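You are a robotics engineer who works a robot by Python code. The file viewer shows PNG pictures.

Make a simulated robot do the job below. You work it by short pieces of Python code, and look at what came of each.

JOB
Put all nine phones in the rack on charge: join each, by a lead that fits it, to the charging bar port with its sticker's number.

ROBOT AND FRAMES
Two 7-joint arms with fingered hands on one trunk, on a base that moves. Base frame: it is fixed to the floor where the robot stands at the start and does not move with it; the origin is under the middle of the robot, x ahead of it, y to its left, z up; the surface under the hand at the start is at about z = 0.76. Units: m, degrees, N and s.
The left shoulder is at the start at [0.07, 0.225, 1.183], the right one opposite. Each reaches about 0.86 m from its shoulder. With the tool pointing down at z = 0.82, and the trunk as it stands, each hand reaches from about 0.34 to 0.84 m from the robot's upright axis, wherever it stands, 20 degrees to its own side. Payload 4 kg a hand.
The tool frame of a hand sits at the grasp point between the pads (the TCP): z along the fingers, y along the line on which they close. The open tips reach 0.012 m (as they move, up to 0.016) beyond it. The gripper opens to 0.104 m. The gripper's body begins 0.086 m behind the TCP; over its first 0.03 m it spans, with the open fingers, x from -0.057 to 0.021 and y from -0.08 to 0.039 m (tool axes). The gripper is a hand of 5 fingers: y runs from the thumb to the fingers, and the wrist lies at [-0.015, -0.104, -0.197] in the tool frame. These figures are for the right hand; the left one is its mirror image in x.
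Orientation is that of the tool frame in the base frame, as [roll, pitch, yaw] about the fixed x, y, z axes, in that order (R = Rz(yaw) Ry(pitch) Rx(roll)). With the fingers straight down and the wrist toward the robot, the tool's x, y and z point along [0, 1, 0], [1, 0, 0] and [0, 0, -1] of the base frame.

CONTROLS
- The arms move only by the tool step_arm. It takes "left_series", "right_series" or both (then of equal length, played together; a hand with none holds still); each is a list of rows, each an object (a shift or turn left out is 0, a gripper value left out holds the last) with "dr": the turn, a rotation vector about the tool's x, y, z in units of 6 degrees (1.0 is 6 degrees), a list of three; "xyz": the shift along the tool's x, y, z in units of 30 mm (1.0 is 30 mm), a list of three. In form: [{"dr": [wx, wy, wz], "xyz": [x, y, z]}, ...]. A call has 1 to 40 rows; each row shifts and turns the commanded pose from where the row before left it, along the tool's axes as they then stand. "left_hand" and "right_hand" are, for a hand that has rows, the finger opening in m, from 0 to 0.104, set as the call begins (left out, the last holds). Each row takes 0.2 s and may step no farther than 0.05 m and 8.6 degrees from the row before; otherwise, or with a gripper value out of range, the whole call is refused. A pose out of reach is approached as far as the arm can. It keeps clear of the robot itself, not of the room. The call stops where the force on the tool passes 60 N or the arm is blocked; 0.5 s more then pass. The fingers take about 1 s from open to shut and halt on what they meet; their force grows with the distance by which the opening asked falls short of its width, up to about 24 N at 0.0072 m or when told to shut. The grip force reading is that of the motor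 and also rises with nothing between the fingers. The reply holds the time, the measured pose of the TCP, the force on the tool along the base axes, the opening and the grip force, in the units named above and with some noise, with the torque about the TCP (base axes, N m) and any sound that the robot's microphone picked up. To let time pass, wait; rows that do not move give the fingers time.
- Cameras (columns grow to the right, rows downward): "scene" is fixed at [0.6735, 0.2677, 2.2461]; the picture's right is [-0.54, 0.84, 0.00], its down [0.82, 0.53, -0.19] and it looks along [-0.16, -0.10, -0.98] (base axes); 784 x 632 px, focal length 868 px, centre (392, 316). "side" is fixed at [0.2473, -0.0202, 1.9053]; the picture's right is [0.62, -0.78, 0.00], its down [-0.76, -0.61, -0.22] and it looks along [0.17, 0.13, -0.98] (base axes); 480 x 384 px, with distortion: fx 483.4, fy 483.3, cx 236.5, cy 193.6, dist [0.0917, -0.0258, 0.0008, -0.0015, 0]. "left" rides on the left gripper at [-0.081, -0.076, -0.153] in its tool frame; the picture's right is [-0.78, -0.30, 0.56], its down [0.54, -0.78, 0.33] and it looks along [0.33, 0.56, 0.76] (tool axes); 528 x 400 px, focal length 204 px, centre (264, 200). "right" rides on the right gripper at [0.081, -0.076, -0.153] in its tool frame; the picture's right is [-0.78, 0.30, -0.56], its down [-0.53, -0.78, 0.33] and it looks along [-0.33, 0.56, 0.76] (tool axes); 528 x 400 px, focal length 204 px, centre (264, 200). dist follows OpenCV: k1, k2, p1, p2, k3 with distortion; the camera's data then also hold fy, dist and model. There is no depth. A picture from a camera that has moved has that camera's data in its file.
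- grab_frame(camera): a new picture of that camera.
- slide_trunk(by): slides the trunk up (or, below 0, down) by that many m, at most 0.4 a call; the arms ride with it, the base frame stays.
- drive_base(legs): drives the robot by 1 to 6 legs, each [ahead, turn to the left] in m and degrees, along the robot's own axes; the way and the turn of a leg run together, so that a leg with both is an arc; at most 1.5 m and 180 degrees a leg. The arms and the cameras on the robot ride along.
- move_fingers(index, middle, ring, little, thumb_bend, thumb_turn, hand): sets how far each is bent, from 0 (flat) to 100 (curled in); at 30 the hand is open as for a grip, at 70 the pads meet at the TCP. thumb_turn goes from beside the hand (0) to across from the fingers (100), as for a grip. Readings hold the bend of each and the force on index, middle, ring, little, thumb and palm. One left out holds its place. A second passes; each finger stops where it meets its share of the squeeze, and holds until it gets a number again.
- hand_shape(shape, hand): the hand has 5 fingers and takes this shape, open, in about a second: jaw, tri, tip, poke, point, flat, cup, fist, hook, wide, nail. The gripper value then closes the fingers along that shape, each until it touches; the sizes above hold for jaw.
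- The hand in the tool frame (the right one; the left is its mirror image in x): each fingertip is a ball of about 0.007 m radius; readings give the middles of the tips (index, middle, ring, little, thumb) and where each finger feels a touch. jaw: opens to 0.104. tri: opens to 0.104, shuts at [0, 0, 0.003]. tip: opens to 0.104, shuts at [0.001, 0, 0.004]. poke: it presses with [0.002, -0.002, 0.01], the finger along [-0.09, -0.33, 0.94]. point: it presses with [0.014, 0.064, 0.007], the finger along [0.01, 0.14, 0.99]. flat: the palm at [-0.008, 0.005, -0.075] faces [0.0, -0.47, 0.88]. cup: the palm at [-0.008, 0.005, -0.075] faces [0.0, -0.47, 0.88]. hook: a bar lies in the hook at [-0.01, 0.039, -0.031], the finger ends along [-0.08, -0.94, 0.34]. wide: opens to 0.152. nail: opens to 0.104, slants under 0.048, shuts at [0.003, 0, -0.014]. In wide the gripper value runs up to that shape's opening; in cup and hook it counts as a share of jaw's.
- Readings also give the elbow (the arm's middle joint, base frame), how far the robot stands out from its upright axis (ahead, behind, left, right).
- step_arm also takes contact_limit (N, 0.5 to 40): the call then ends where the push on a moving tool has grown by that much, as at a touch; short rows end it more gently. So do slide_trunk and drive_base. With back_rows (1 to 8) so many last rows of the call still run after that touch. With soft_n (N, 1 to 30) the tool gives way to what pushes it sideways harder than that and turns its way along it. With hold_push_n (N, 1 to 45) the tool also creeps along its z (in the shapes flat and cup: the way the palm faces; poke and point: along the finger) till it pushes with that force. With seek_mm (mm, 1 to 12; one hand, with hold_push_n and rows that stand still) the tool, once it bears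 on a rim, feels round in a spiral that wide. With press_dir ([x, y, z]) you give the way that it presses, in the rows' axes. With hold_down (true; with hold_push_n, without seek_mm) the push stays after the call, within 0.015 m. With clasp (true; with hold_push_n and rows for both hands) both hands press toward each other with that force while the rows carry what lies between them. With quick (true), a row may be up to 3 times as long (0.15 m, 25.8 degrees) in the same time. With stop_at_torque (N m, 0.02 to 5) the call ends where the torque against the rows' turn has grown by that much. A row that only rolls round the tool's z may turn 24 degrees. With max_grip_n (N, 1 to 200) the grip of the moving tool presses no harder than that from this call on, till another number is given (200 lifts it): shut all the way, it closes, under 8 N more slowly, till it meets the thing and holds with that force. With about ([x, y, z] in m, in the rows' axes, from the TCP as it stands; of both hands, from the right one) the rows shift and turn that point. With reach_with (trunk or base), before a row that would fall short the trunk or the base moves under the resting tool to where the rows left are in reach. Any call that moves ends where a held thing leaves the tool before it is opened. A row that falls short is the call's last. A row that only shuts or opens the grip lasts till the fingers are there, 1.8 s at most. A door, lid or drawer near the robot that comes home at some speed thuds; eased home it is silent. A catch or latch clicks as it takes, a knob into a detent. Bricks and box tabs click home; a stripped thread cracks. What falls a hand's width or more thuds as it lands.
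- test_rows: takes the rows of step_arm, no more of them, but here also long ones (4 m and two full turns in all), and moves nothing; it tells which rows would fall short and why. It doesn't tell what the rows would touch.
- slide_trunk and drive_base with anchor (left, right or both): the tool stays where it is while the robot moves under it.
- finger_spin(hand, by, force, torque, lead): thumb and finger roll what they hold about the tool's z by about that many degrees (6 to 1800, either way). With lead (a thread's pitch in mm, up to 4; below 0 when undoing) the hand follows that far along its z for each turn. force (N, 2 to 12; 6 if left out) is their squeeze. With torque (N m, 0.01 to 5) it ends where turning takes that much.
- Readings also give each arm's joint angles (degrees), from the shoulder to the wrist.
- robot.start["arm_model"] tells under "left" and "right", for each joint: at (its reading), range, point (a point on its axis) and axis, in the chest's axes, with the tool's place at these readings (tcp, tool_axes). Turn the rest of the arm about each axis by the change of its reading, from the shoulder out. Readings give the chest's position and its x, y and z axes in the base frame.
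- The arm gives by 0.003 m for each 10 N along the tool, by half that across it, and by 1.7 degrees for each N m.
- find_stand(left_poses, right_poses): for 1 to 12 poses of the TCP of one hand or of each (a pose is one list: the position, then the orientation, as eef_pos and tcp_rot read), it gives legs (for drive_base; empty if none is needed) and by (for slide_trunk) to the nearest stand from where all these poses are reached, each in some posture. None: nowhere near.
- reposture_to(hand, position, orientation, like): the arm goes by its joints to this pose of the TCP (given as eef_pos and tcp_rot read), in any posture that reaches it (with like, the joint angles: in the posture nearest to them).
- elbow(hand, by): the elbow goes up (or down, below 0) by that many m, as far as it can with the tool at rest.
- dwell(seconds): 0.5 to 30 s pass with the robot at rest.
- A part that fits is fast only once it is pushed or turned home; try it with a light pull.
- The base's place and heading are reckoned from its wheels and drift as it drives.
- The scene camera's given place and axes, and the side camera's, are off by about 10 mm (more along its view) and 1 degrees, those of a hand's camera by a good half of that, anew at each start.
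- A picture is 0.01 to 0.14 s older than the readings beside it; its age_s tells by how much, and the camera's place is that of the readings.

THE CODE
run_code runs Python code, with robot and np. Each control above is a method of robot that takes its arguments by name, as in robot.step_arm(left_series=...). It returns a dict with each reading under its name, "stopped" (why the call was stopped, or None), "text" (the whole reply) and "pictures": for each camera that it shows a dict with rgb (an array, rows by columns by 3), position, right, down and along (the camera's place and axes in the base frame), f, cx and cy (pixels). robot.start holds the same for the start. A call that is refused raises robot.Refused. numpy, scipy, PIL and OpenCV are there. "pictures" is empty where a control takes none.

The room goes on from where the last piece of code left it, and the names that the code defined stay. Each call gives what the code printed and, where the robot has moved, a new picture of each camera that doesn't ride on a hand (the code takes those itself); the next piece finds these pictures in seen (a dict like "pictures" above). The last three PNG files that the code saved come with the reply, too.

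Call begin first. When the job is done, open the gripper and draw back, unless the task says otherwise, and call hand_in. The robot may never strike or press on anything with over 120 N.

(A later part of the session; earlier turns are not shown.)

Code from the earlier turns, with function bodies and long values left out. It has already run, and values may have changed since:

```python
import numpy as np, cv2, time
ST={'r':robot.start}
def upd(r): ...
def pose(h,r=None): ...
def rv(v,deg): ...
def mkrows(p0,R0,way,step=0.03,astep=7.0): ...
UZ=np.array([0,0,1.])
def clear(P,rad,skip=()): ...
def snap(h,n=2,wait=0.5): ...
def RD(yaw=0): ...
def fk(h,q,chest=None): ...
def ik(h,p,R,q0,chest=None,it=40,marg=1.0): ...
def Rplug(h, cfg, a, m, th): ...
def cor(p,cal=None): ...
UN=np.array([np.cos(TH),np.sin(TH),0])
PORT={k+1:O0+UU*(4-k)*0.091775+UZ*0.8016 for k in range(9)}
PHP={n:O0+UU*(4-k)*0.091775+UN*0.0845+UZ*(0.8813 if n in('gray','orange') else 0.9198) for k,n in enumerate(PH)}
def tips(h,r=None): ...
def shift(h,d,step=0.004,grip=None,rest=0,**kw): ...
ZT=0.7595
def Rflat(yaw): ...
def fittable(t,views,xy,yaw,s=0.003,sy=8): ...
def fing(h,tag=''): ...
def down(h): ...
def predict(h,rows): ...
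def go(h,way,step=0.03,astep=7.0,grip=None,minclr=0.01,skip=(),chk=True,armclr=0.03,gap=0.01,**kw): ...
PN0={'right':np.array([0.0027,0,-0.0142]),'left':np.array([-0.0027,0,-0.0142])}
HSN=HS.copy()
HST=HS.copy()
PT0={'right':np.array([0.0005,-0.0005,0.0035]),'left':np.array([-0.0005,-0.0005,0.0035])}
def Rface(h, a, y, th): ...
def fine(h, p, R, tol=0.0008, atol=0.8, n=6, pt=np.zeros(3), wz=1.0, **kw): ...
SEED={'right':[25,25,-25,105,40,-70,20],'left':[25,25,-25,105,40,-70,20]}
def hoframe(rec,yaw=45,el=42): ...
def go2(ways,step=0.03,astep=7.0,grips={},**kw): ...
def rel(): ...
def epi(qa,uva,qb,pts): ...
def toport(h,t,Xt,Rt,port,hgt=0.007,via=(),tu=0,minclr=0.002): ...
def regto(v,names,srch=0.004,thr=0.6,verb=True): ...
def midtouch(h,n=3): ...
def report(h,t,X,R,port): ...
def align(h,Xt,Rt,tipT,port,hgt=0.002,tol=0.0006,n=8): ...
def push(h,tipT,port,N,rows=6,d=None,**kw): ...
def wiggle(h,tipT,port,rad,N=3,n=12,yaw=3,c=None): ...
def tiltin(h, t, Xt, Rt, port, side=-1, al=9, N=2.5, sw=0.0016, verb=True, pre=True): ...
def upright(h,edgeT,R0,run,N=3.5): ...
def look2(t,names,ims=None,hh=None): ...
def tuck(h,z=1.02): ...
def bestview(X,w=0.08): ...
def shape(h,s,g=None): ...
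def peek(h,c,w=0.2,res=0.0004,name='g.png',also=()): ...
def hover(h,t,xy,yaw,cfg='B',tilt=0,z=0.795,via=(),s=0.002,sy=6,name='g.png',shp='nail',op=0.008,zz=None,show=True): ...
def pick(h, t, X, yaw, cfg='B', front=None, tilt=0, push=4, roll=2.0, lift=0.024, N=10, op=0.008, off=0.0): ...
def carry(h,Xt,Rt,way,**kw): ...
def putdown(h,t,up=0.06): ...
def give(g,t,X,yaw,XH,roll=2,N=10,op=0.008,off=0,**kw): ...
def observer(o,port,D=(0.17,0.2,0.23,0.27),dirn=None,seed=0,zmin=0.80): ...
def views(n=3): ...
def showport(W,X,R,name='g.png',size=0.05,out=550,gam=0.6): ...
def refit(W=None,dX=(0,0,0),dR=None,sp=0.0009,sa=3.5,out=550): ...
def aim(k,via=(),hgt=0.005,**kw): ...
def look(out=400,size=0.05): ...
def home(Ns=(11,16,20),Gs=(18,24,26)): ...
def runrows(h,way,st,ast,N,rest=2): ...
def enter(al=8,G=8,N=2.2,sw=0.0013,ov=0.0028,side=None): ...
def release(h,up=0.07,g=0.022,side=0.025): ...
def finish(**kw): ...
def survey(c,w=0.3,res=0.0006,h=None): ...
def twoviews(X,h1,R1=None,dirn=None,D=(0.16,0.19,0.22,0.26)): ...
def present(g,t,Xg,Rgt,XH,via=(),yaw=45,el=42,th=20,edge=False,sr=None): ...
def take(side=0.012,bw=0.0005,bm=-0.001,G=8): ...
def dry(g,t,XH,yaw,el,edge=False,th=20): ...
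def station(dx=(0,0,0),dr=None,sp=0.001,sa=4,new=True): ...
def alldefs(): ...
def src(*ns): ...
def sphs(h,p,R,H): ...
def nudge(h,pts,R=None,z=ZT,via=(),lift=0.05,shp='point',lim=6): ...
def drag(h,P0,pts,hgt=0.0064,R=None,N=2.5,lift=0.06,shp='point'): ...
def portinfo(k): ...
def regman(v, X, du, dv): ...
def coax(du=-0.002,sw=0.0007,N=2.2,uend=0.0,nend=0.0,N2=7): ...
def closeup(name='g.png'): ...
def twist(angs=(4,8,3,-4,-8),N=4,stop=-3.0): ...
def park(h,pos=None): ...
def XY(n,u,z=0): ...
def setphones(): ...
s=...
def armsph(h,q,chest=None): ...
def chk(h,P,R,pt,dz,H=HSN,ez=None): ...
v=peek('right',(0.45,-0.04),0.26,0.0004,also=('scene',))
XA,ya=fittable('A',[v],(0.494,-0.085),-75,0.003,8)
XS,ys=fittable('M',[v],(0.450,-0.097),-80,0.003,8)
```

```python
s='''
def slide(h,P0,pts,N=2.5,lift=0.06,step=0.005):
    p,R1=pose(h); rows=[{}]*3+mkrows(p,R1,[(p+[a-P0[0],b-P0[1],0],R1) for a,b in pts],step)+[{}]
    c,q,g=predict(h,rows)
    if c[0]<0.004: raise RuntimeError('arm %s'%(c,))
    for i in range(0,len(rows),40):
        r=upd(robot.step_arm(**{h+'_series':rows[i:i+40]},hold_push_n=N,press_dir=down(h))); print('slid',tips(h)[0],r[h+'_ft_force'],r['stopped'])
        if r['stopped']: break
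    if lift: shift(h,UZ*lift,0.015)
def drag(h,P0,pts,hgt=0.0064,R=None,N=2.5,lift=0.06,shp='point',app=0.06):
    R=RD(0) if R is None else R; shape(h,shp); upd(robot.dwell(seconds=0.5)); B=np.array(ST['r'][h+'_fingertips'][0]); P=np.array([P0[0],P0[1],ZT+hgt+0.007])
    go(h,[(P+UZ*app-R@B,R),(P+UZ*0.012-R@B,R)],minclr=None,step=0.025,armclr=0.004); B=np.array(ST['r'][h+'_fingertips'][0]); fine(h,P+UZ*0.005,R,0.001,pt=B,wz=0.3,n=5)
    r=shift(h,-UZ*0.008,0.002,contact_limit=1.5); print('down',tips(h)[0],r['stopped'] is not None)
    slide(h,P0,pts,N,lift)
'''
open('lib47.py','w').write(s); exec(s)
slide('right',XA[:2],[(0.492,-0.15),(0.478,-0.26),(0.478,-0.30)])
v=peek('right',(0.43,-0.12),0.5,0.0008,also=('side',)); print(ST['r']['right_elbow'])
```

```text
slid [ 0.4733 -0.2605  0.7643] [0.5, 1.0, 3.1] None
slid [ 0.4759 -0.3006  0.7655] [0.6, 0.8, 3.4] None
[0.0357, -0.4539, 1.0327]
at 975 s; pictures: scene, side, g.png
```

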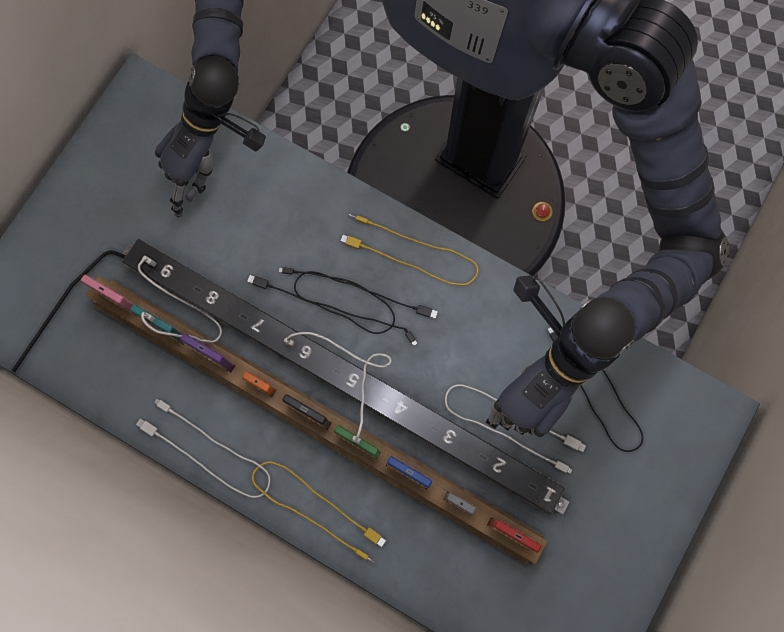

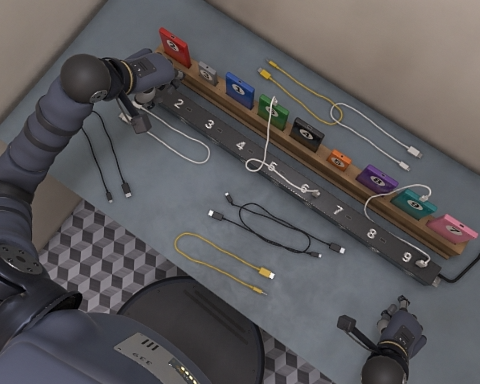

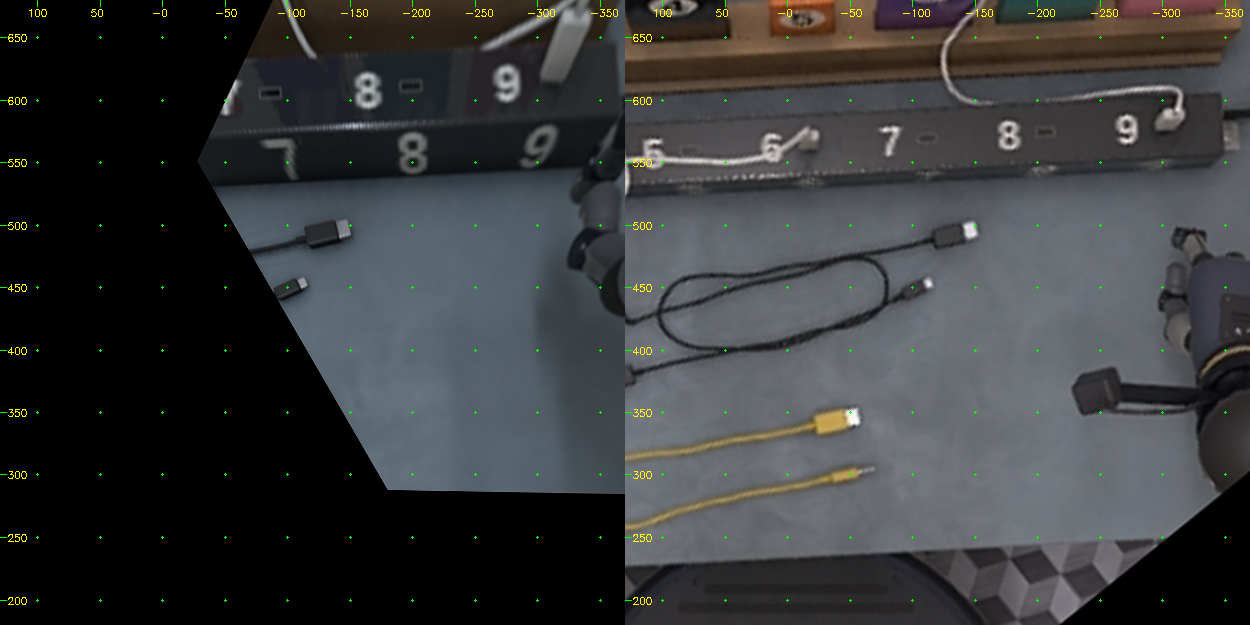

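```python
go('right',(np.array([0.43,-0.2,0.87]),RD(0))); tuck('right',0.99)
X,yw=hover('right','M',(0.447,-0.101),-68,sy=8)
```

```text
plug [ 0.4488 -0.1018  0.7625] -66.0 q [8.7, 29.8, -41.3, 107.6, 12.6, -59.4, 25.8] elbow [0.1291, -0.3763, 0.9767]
at 980 s; pictures: scene, side, g.png
```

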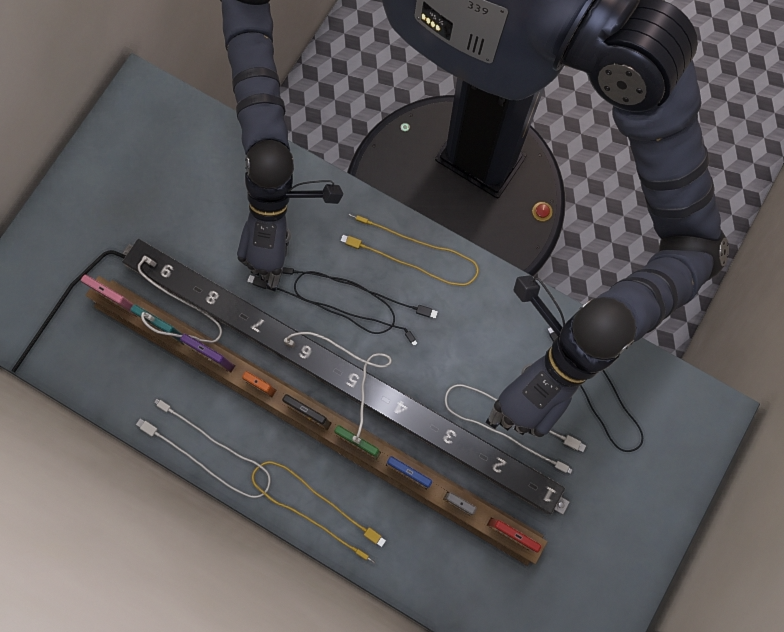

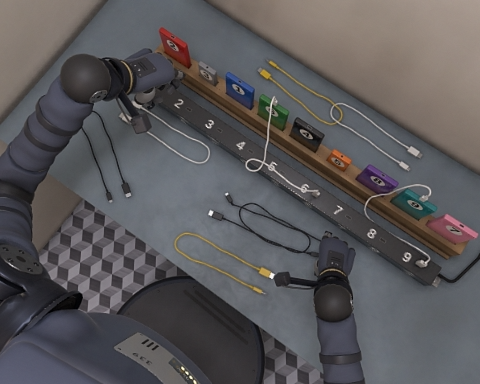

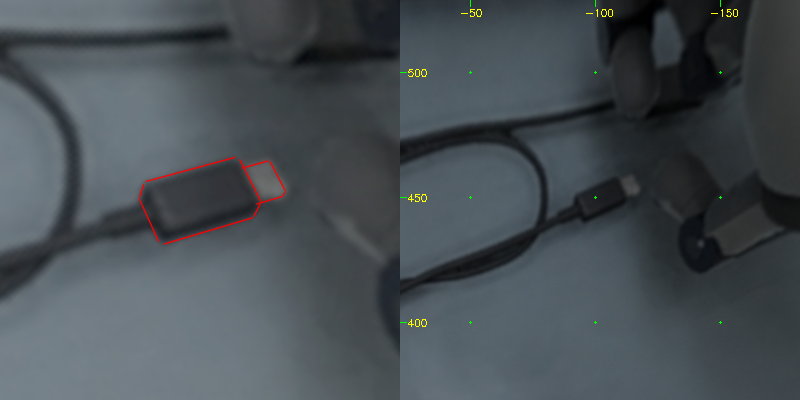

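```python
Xg,Rgt=pick('right','M',X,yw,roll=3.5)
tuck('right',0.96)
carry('right',Xg,Rgt,[((0.44,-0.2,ZT+0.035),-90),((0.41,-0.39,ZT+0.025),-100)],step=0.015); fing('right'); print(ST['r']['right_elbow'])
putdown('right','M')
v=peek('right',(0.43,-0.15),0.6,0.001,also=('side',))
```

```text
down: along -0.5 across 1.4 tip heights [8.8 7.7] [0.0, 0.0, 0.0, 0.1, 5.4, 0.0]
shut: heights [7.8 9.5] 0.0074 [10.1, 0.1, 0.0, 0.1, 10.6, 0.1] None
lift None 0.0068 [7.4, 0.1, 0.1, 0.0, 7.2, 0.0]
 t 991.4 gap 0.0065 ff [7.5, 0.0, 0.0, 0.1, 7.7, 0.0] F [0.5, 0.0, -0.9] tips [0.0047, 0.0092, -0.0127] [0.003, -0.0116, -0.0167] touch [[0.0021, 0.0049, -0.0101], None, None, None, [0.0025, -0.0067, -0.012]] pos [0.4131, -0.3944, 0.7753] stop None []
[0.0139, -0.478, 1.0606]
at 997 s; pictures: scene, side, g.png
```

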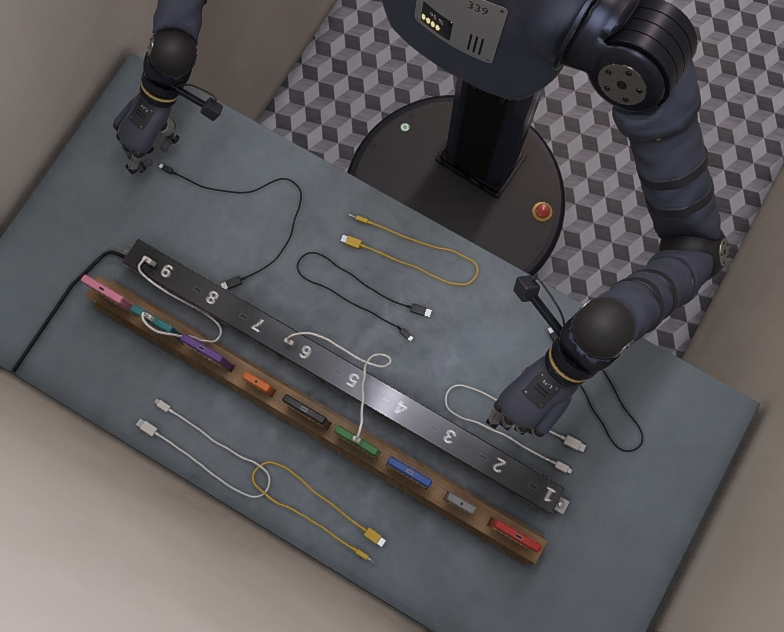

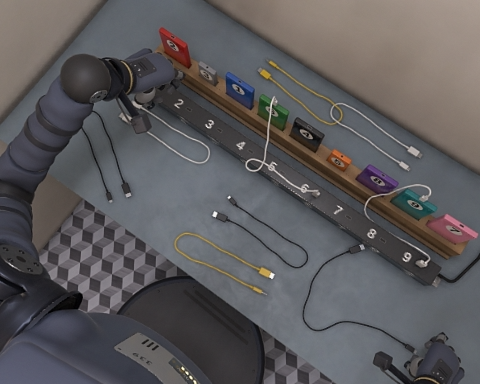

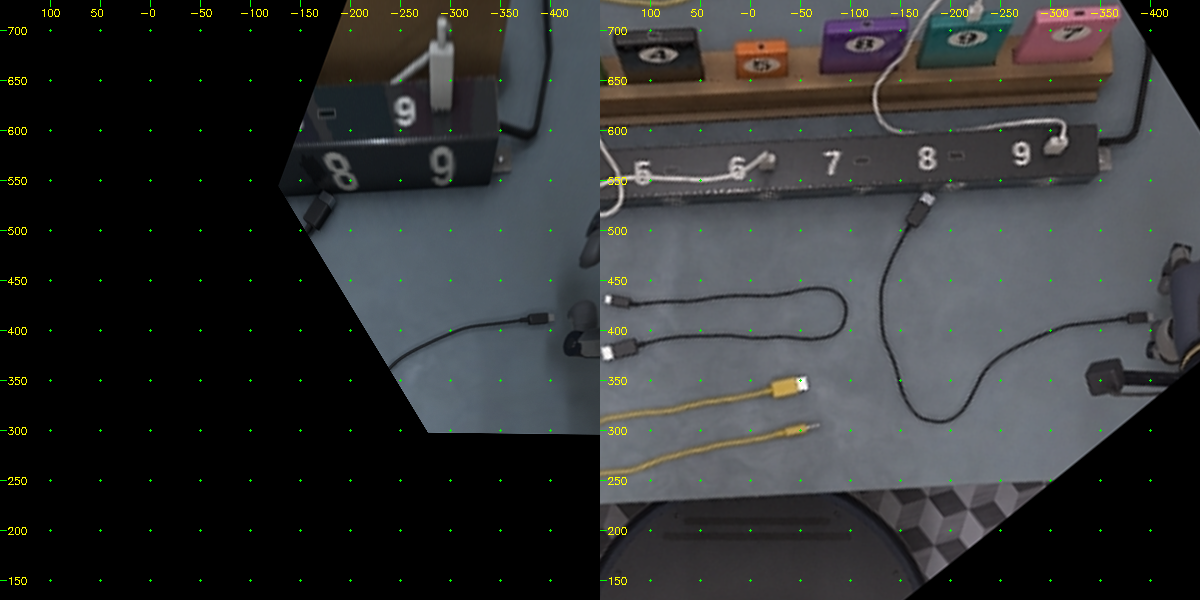

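```python
shift('right',[0,0.03,0.08],0.02); park('right'); shape('right','tip',0.024)
dry('left','A',(0.45,0.0,0.96),45,42)
X,yw=hover('left','A',(0.381,0.125),98,via=[(np.array([0.40,0.2,0.92]),RD(0))])
```

```text
park: arm clearance (0.0012, 'wallR', 2) [  16.621    39.7314  -16.1066  143.       24.8143 -109.4887   47.8388]
park: arm clearance (-0.0153, 'wallR', 2) [-64.7252  83.0302  47.2327 140.0354  85.8661 -29.5154 -68.703 ]
park: arm clearance (0.0018, 'wallR', 2) [ 14.6868  58.8021 -14.7867 143.      47.2172 -88.3398  41.7561]
left [ 20.   9. -18.  99.  63. -87.   1.] 0.0 (0.1112, 'black', 9) (0.1491, 'table', 2)
right [  0.  24. -23. 112.  89. -34. -51.] 0.0003 (0.1609, 'purple', 8) (0.1783, 'table', 4)
plug [0.3804 0.1249 0.7633] 104.0 q [-14.0, 14.2, -27.0, 118.3, -17.3, -70.4, 40.8] elbow [0.0096, 0.2986, 0.9498]
at 1009 s; pictures: scene, side, g.png
```

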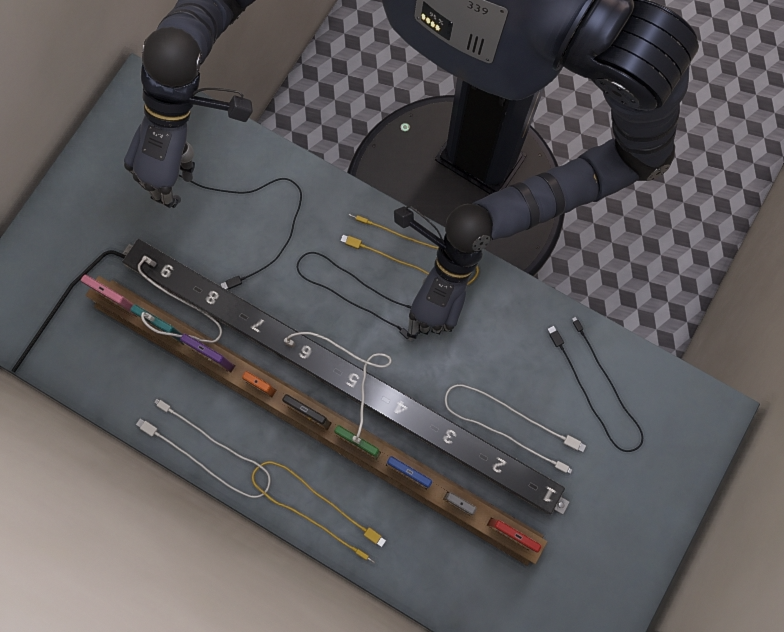

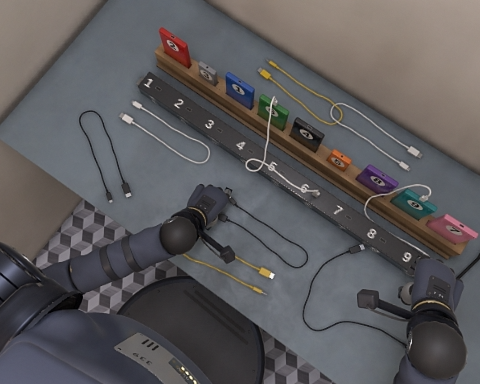

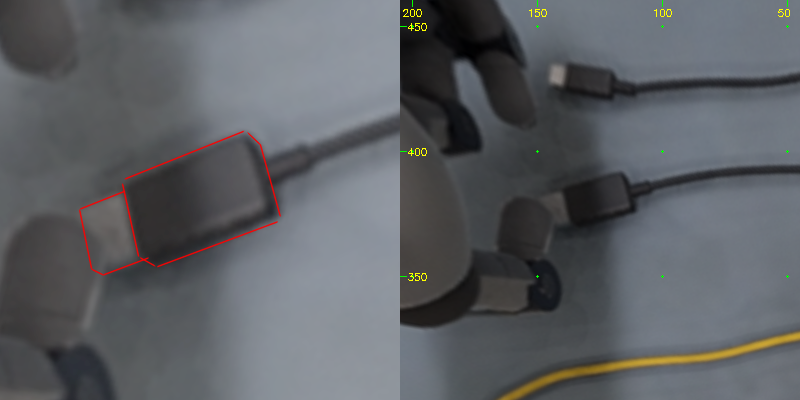

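```python
give('left','A',X,yw,(0.46,0.02,0.96),roll=3)
```

```text
down: along -0.5 across 0.3 tip heights [10.6  9.5] [0.0, 0.1, 0.0, 0.0, 5.3, 0.0]
shut: heights [9.  9.2] 0.0111 [10.8, 0.0, 0.1, 0.0, 13.3, 0.1] None
lift None 0.0105 [8.6, 0.0, 0.1, 0.1, 8.8, 0.1]
 t 1020.0 gap 0.0104 ff [8.3, 0.0, 0.0, 0.0, 8.5, 0.0] F [-0.3, 0.2, -0.8] tips [-0.0029, 0.0117, -0.0133] [-0.0034, -0.014, -0.0154] touch [[-0.0015, 0.0073, -0.0126], None, None, None, [-0.0021, -0.0093, -0.0125]] pos [0.4625, 0.0189, 0.9461] stop None []
fit shift [ 0.4 -1.3  1.6] [-0.2 -0.8  0.4] receiver sees it off by [-0.2 -0.   0.5]
at 1021 s; pictures: scene, side, g.png
```

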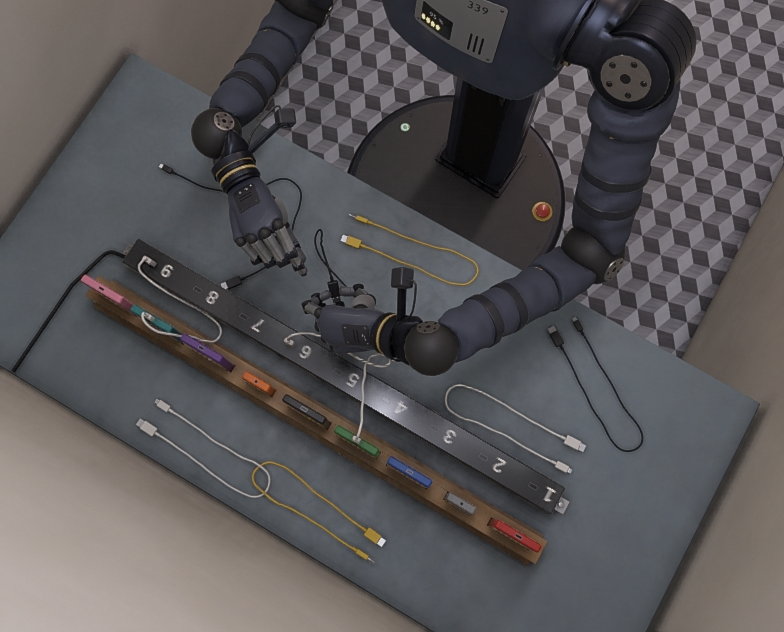

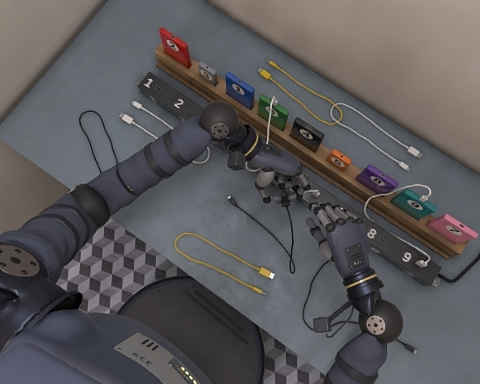

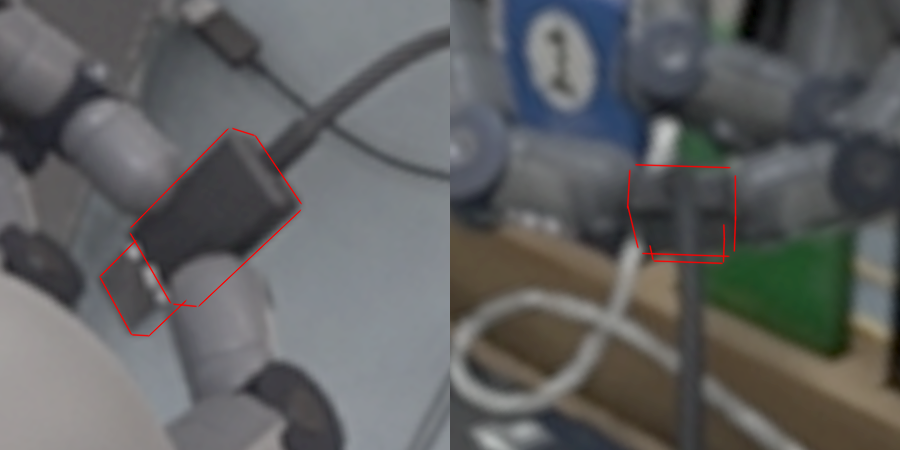

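```python
take()
aim(7,via=[(0.52,-0.10,0.92)])
```

```text
receiver off (a,w,m) [ 0.5 -0.6 -1.6] [0.0, 0.1, 0.0, 0.0, 0.0, 0.0]
shut t 1027.8 gap 0.0042 ff [6.9, 0.1, 0.0, 0.0, 7.0, 0.1] F [0.8, 0.3, 0.7] tips [0.0005, 0.0082, 0.0045] [-0.0006, -0.0099, 0.003] touch [[0.0015, 0.0036, 0.0042], None, None, None, [-0.0003, -0.004, 0.003]] pos [0.4603, 0.015, 0.9622] stop None []
t 1032.5 touch-ball idx [ 0.7 -4.1 -0.6] th [ 0.9  5.5 -0.4] centres apart 18.2 mid touch [ 0.8 -0.1  3.2] N 6.8
centre-pinch (a,w,m) [2.7 0.3 0.7]
elbow [0.1658, -0.2849, 0.9553]
  reg d7 0.97 [0.9 1.2 0.5]
  reg d7 0.97 [0.3 0.9 0.1]
tilt n 0.3 u -0.3 yaw 1.7 tip err [0.1 0.4 5.4] centre-pinch (a,w,m) [2.4 2.  1.8]
tips [0.0005, 0.0082, 0.0045] [-0.0006, -0.0099, 0.003] 6.8
at 1043 s; pictures: scene, side, g0.png, g.png
```

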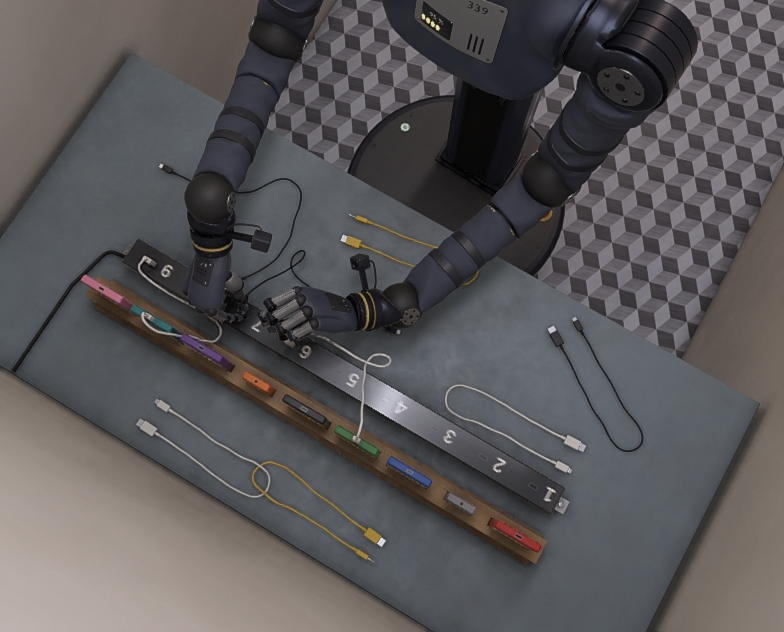

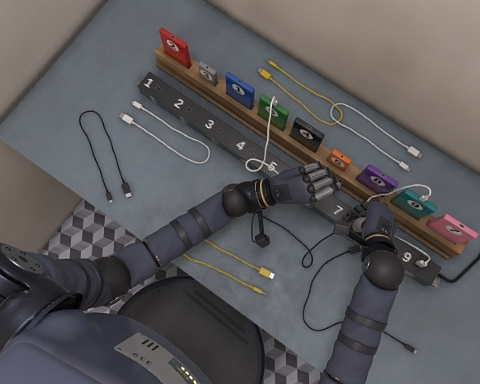

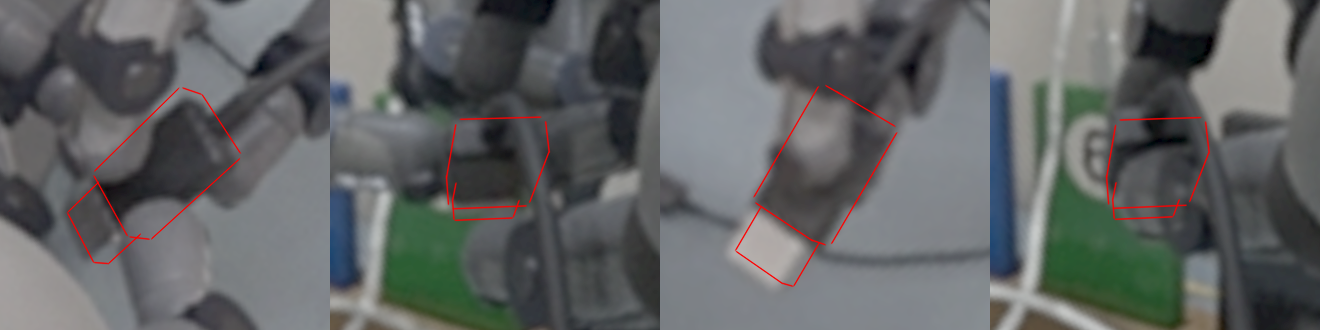

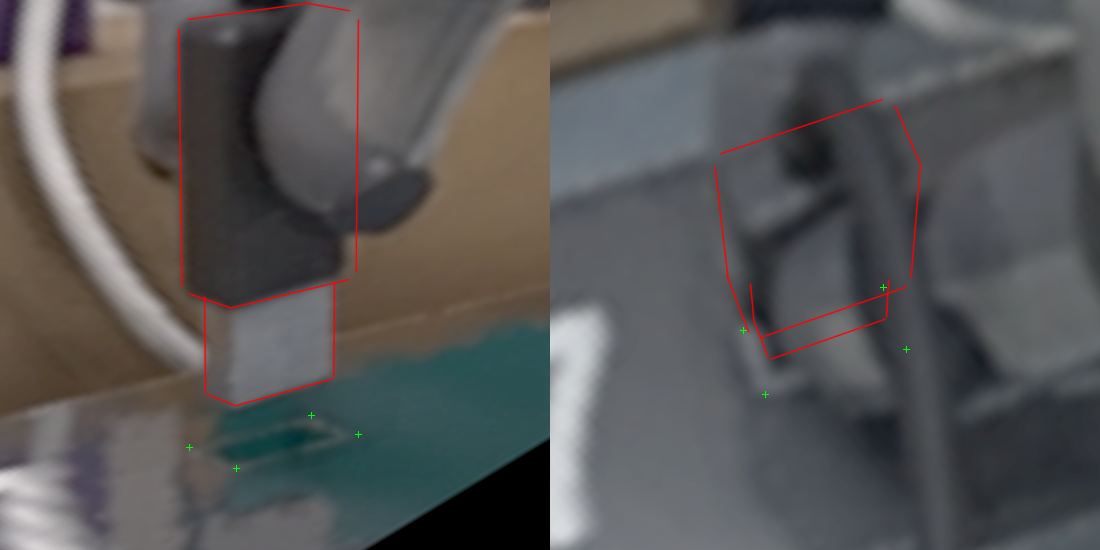

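```python
d=enter()
if d<-4: ok=home()
```

```text
edge [ 0.6 -3.2  3.2]
touch [ 1.1 -4.2 -1.9] [ 0.4 -0.5  1.7]
slid edge [-0.6 -7.8 -4.3] [1.  0.2 2.3]
4.5N edge [-1.  -9.  -5.6] [0.4 0.1 2.9]
upright tip [ 1.5 -1.1 -3.6] [-0.2 -0.3  4.3]
push 7 err [ 1.4  0.2 -5. ] F(n,u,z) [-0.3 -0.5  5.7] ff [10.7, 0.0, 0.0, 0.0, 10.3, 0.1] heard None 
push 11 err [ 1.9 -0.  -6.9] F(n,u,z) [ 0.2 -0.8  8.4] ff [19.8, 0.1, 0.0, 0.1, 19.3, 0.0] heard None 
push 16 err [  1.7  -0.5 -13.1] F(n,u,z) [ 0.2 -1.  11.4] ff [25.9, 0.0, 0.0, 0.0, 26.7, 0.0] heard snap 
push 2 err [  3.1   0.4 -10.9] F(n,u,z) [1.5 0.2 6.6] ff [25.1, 0.0, 0.0, 0.0, 23.1, 0.1] heard None 
SNAPPED
at 1061 s; pictures: scene, side, g.png, g1.png
```

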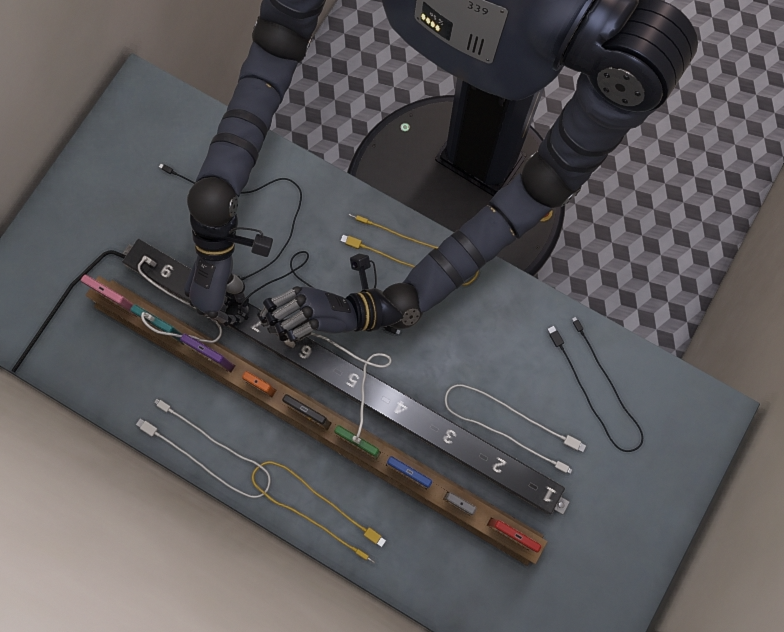

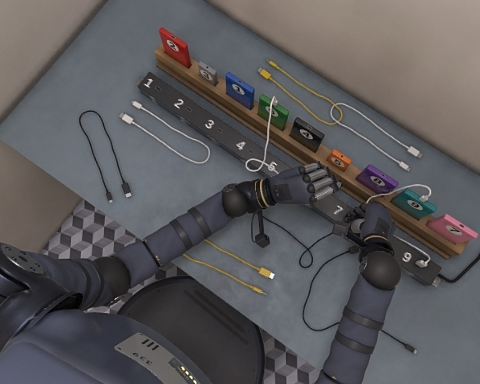

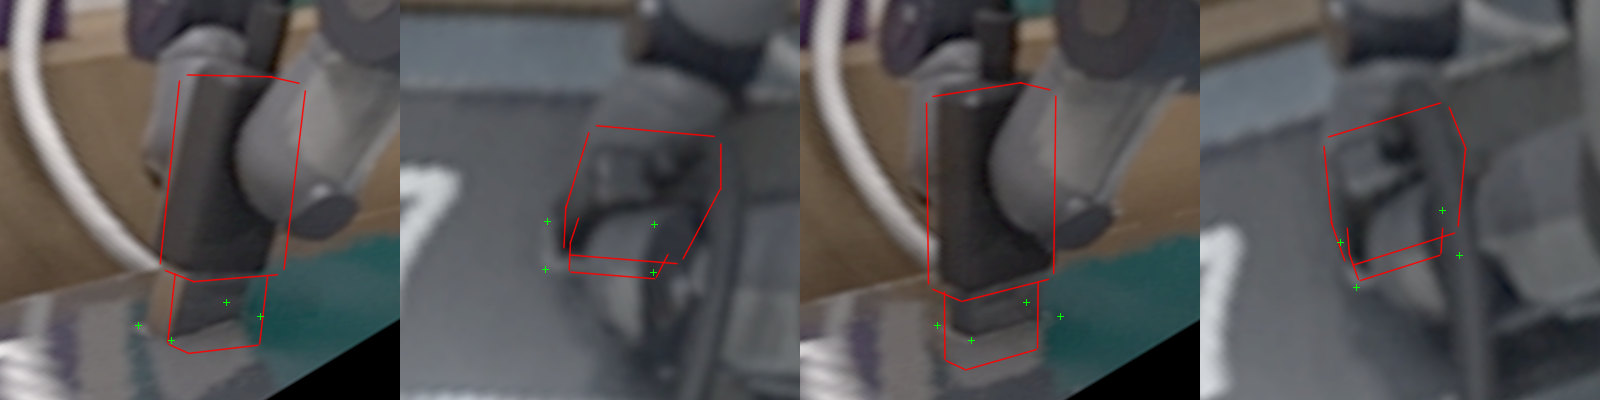

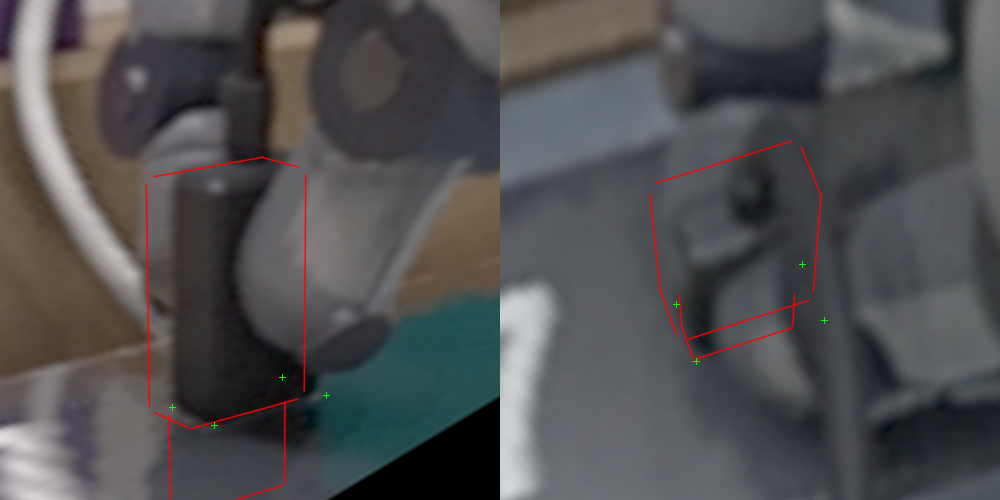

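```python
finish(); survey((0.45,0.0),0.44,0.0007)
```

```text
released None [0.4, -0.5, 0.3] [0.0, 0.0, 0.0, 0.0, 0.0, 0.0] None
at 1075 s; pictures: scene, side, g.png
```

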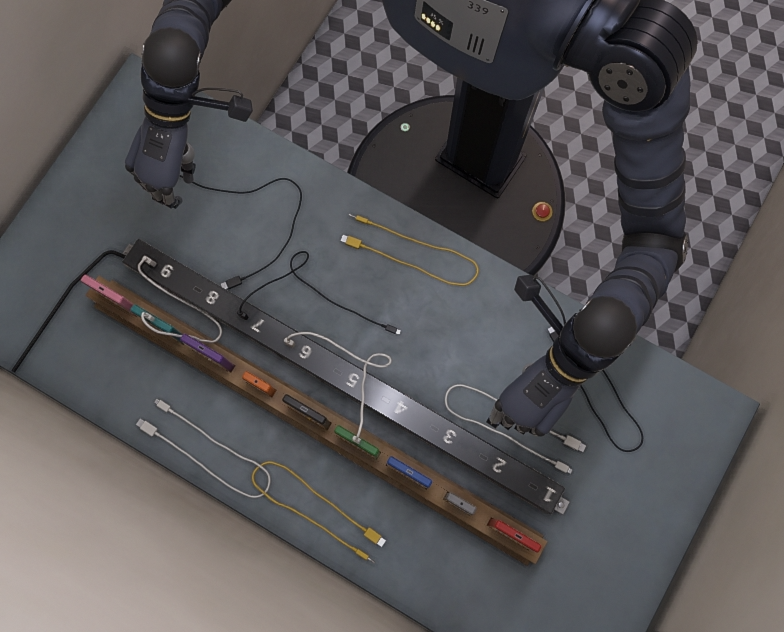

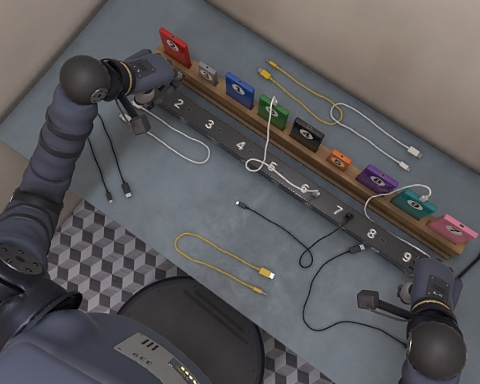

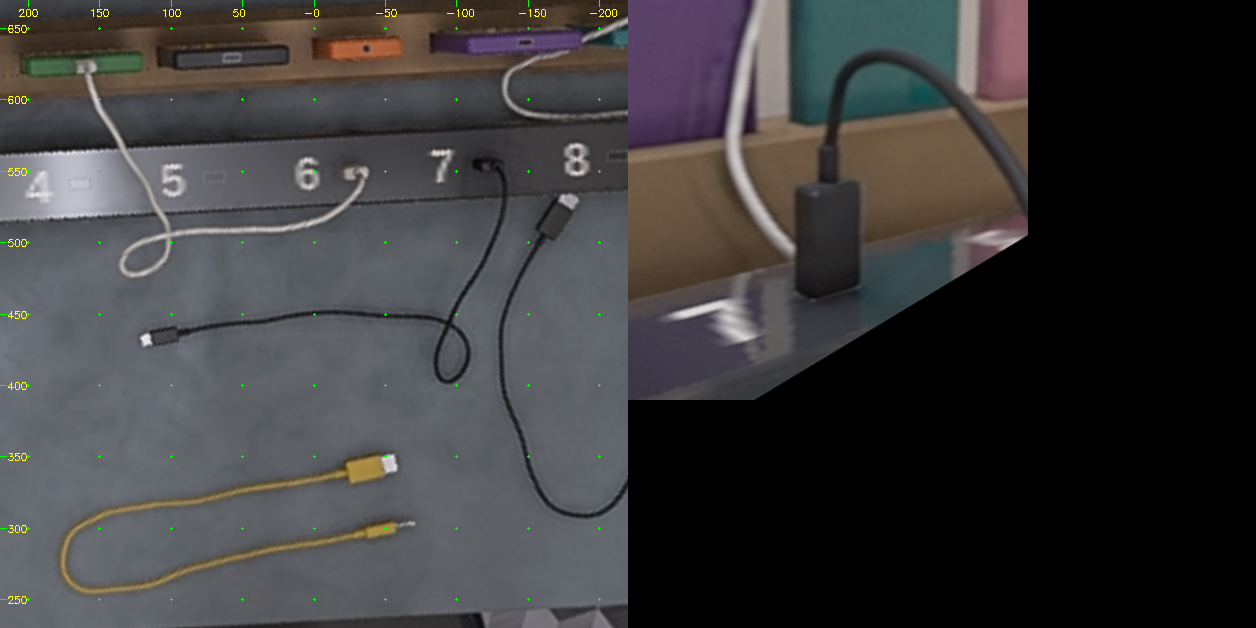

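```python
def recR(h,th): return Rface(h,-UZ,UN,th)
for k,port in ((8,PORT[8]),('purple',PHP['purple']),(1,PORT[1]),('red',PHP['red']),('gray',PHP['gray']),('orange',PHP['orange'])):
  for th in (20,30):
    h='right' if k=='orange' else 'left'
    R=recR(h,th); p=port+UZ*0.02-R@PT0[h]; q,e=ik(h,p,R,SEED[h],it=120)
    t=robot.test_rows(**{h+'_series':mkrows(*pose(h),[(np.array([0.5,port[1]*0.5,1.02]),R),(p,R)],0.04,8)})
    print(k,th,q.round(),round(e,4),clear(*sphs(h,p,R,HST)),clear(*armsph(h,q)),t['text'].split('\n')[0][:260])
```

```text
8 20 [ 30. -20. -41.  57. -13. -55.  61.] 0.0 (0.0103, 'bar', 0) (0.1595, 'purple', 11) every row is in reach
8 30 [ 26. -18. -37.  62.  -8. -47.  58.] 0.0002 (0.0104, 'bar', 0) (0.153, 'purple', 11) every row is in reach
purple 20 [ 43.  -9. -36.  70.   6. -70.  50.] 0.0001 (0.0132, 'purple', 0) (0.1872, 'purple', 11) every row is in reach
purple 30 [ 39.  -7. -32.  73.  12. -63.  49.] 0.0 (0.0133, 'purple', 0) (0.1699, 'black', 11) every row is in reach
1 20 [  8.  47.  -5.  76.  72. -50.  -7.] 0.0001 (0.0103, 'bar', 0) (0.1635, 'red', 11) every row is in reach
1 30 [ 10.  45.  -1.  68.  85. -54. -17.] 0.0 (0.0104, 'bar', 0) (0.1381, 'wallL', 11) every row is in reach
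red 20 [ 31.  45.  -7.  70.  65. -66.  -3.] 0.0003 (0.0132, 'red', 0) (0.1688, 'wallL', 11) every row is in reach
red 30 [ 32.  44.  -4.  62.  75. -67.  -8.] 0.0 (0.0133, 'red', 0) (0.1381, 'wallL', 11) every row is in reach
gray 20 [ 26.  38. -11.  79.  55. -62.   9.] 0.0 (0.0085, 'red', 8) (0.1497, 'red', 11) every row is in reach
gray 30 [ 26.  38.  -7.  73.  66. -61.   3.] 0.0 (-0.0021, 'red', 8) (0.1351, 'red', 11) every row is in reach
orange 20 [ 36.   6. -31.  79.  21. -66.  35.] 0.0 (0.0085, 'purple', 8) (0.1439, 'plugteal', 11) every row is in reach
orange 30 [ 33.   7. -27.  79.  29. -60.  32.] 0.0 (-0.0021, 'purple', 8) (0.1184, 'plugteal', 11) every row is in reach
at 1075 s; pictures: scene, side
```

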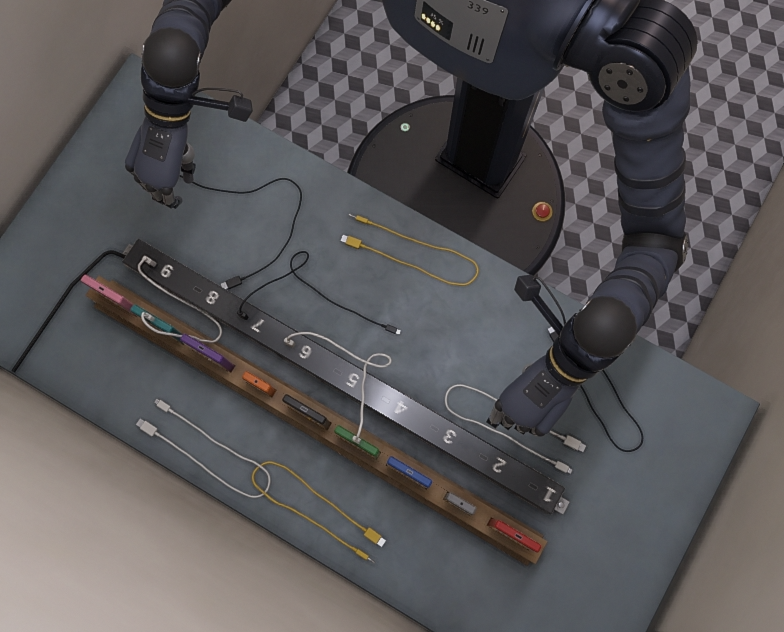

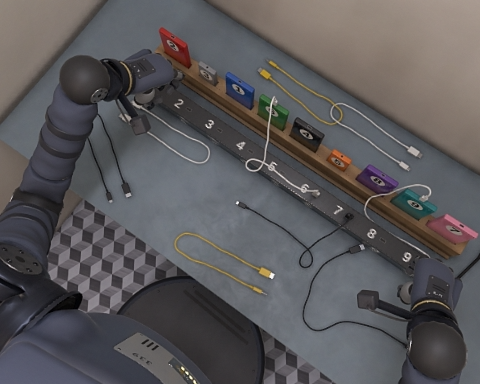

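```python
shape('right','point')
go('right',(np.array([0.44,-0.22,0.87]),RD(0)))
v=cor(snap('right',2)); XA,ya=fittable('A',[v],(0.519,-0.168),-32,0.003,8); print(XA,ya)
Rn=rv([0,1,0],-5)@RD(0)
drag('right',XA[:2]+[0.001,0.002],[(0.497,-0.195),(0.478,-0.225)],hgt=0.0076,R=Rn,N=2)
v=peek('right',(0.47,-0.19),0.24,0.0004,also=('side',))
```

```text
[ 0.5164 -0.1674  0.7633] -31.407300172603684
down [ 0.5181 -0.163   0.7732] True
slid [ 0.4766 -0.2217  0.7741] [0.1, 1.1, 1.9] None
at 1089 s; pictures: scene, side, g.png
```

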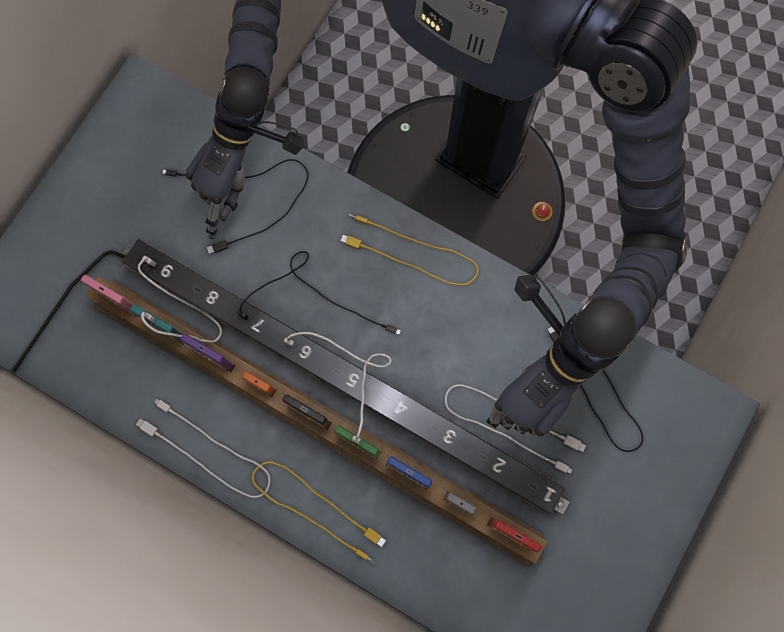

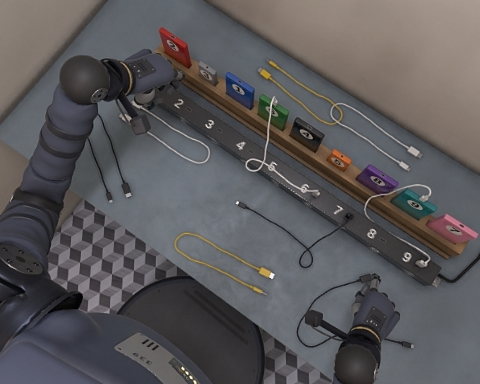

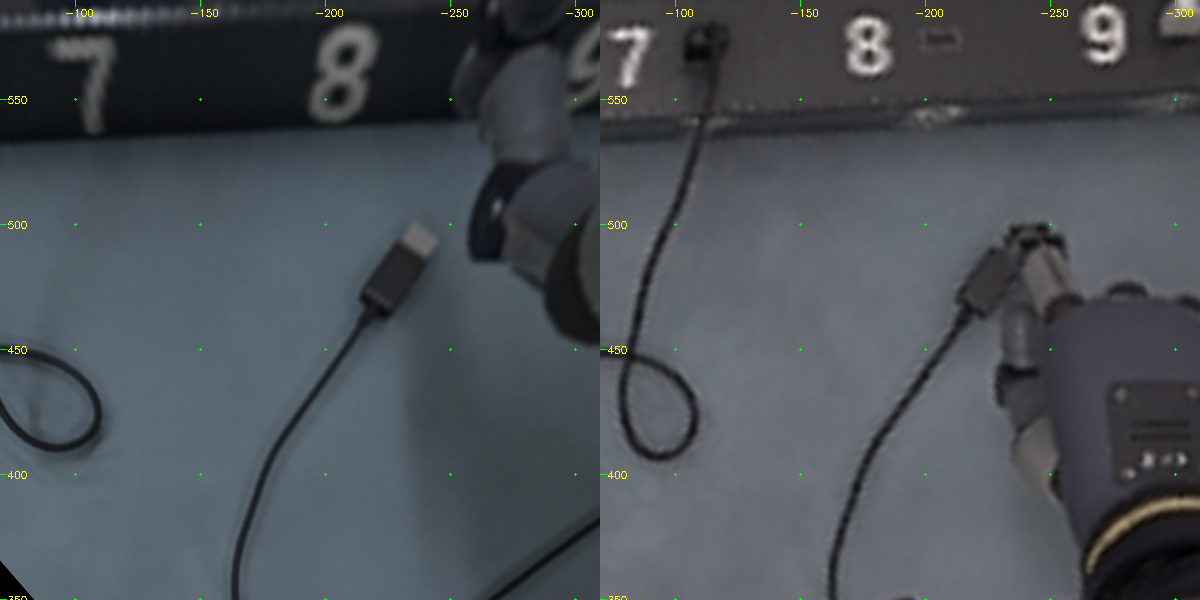

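```python
shape('left','tip',0.024)
dry('right','A',(0.46,-0.04,0.96),45,42)
shift('right',[0,0,0.04],0.02); tuck('right',0.96)
X,yw=hover('right','A',(0.479,-0.226),-37)
```

```text
right [ 26.  25. -29.  98.  78. -76.   3.] 0.0 (0.109, 'purple', 9) (0.163, 'plugteal', 11)
left [ -2.   1. -12. 110.  73. -52. -52.] 0.0 (0.1482, 'black', 8) (0.1548, 'table', 4)
plug [ 0.4785 -0.2258  0.7633] -36.6 q [11.7, 36.7, -22.9, 91.3, 60.9, -58.6, -40.5] elbow [0.1426, -0.4151, 1.0058]
at 1098 s; pictures: scene, side, g.png
```

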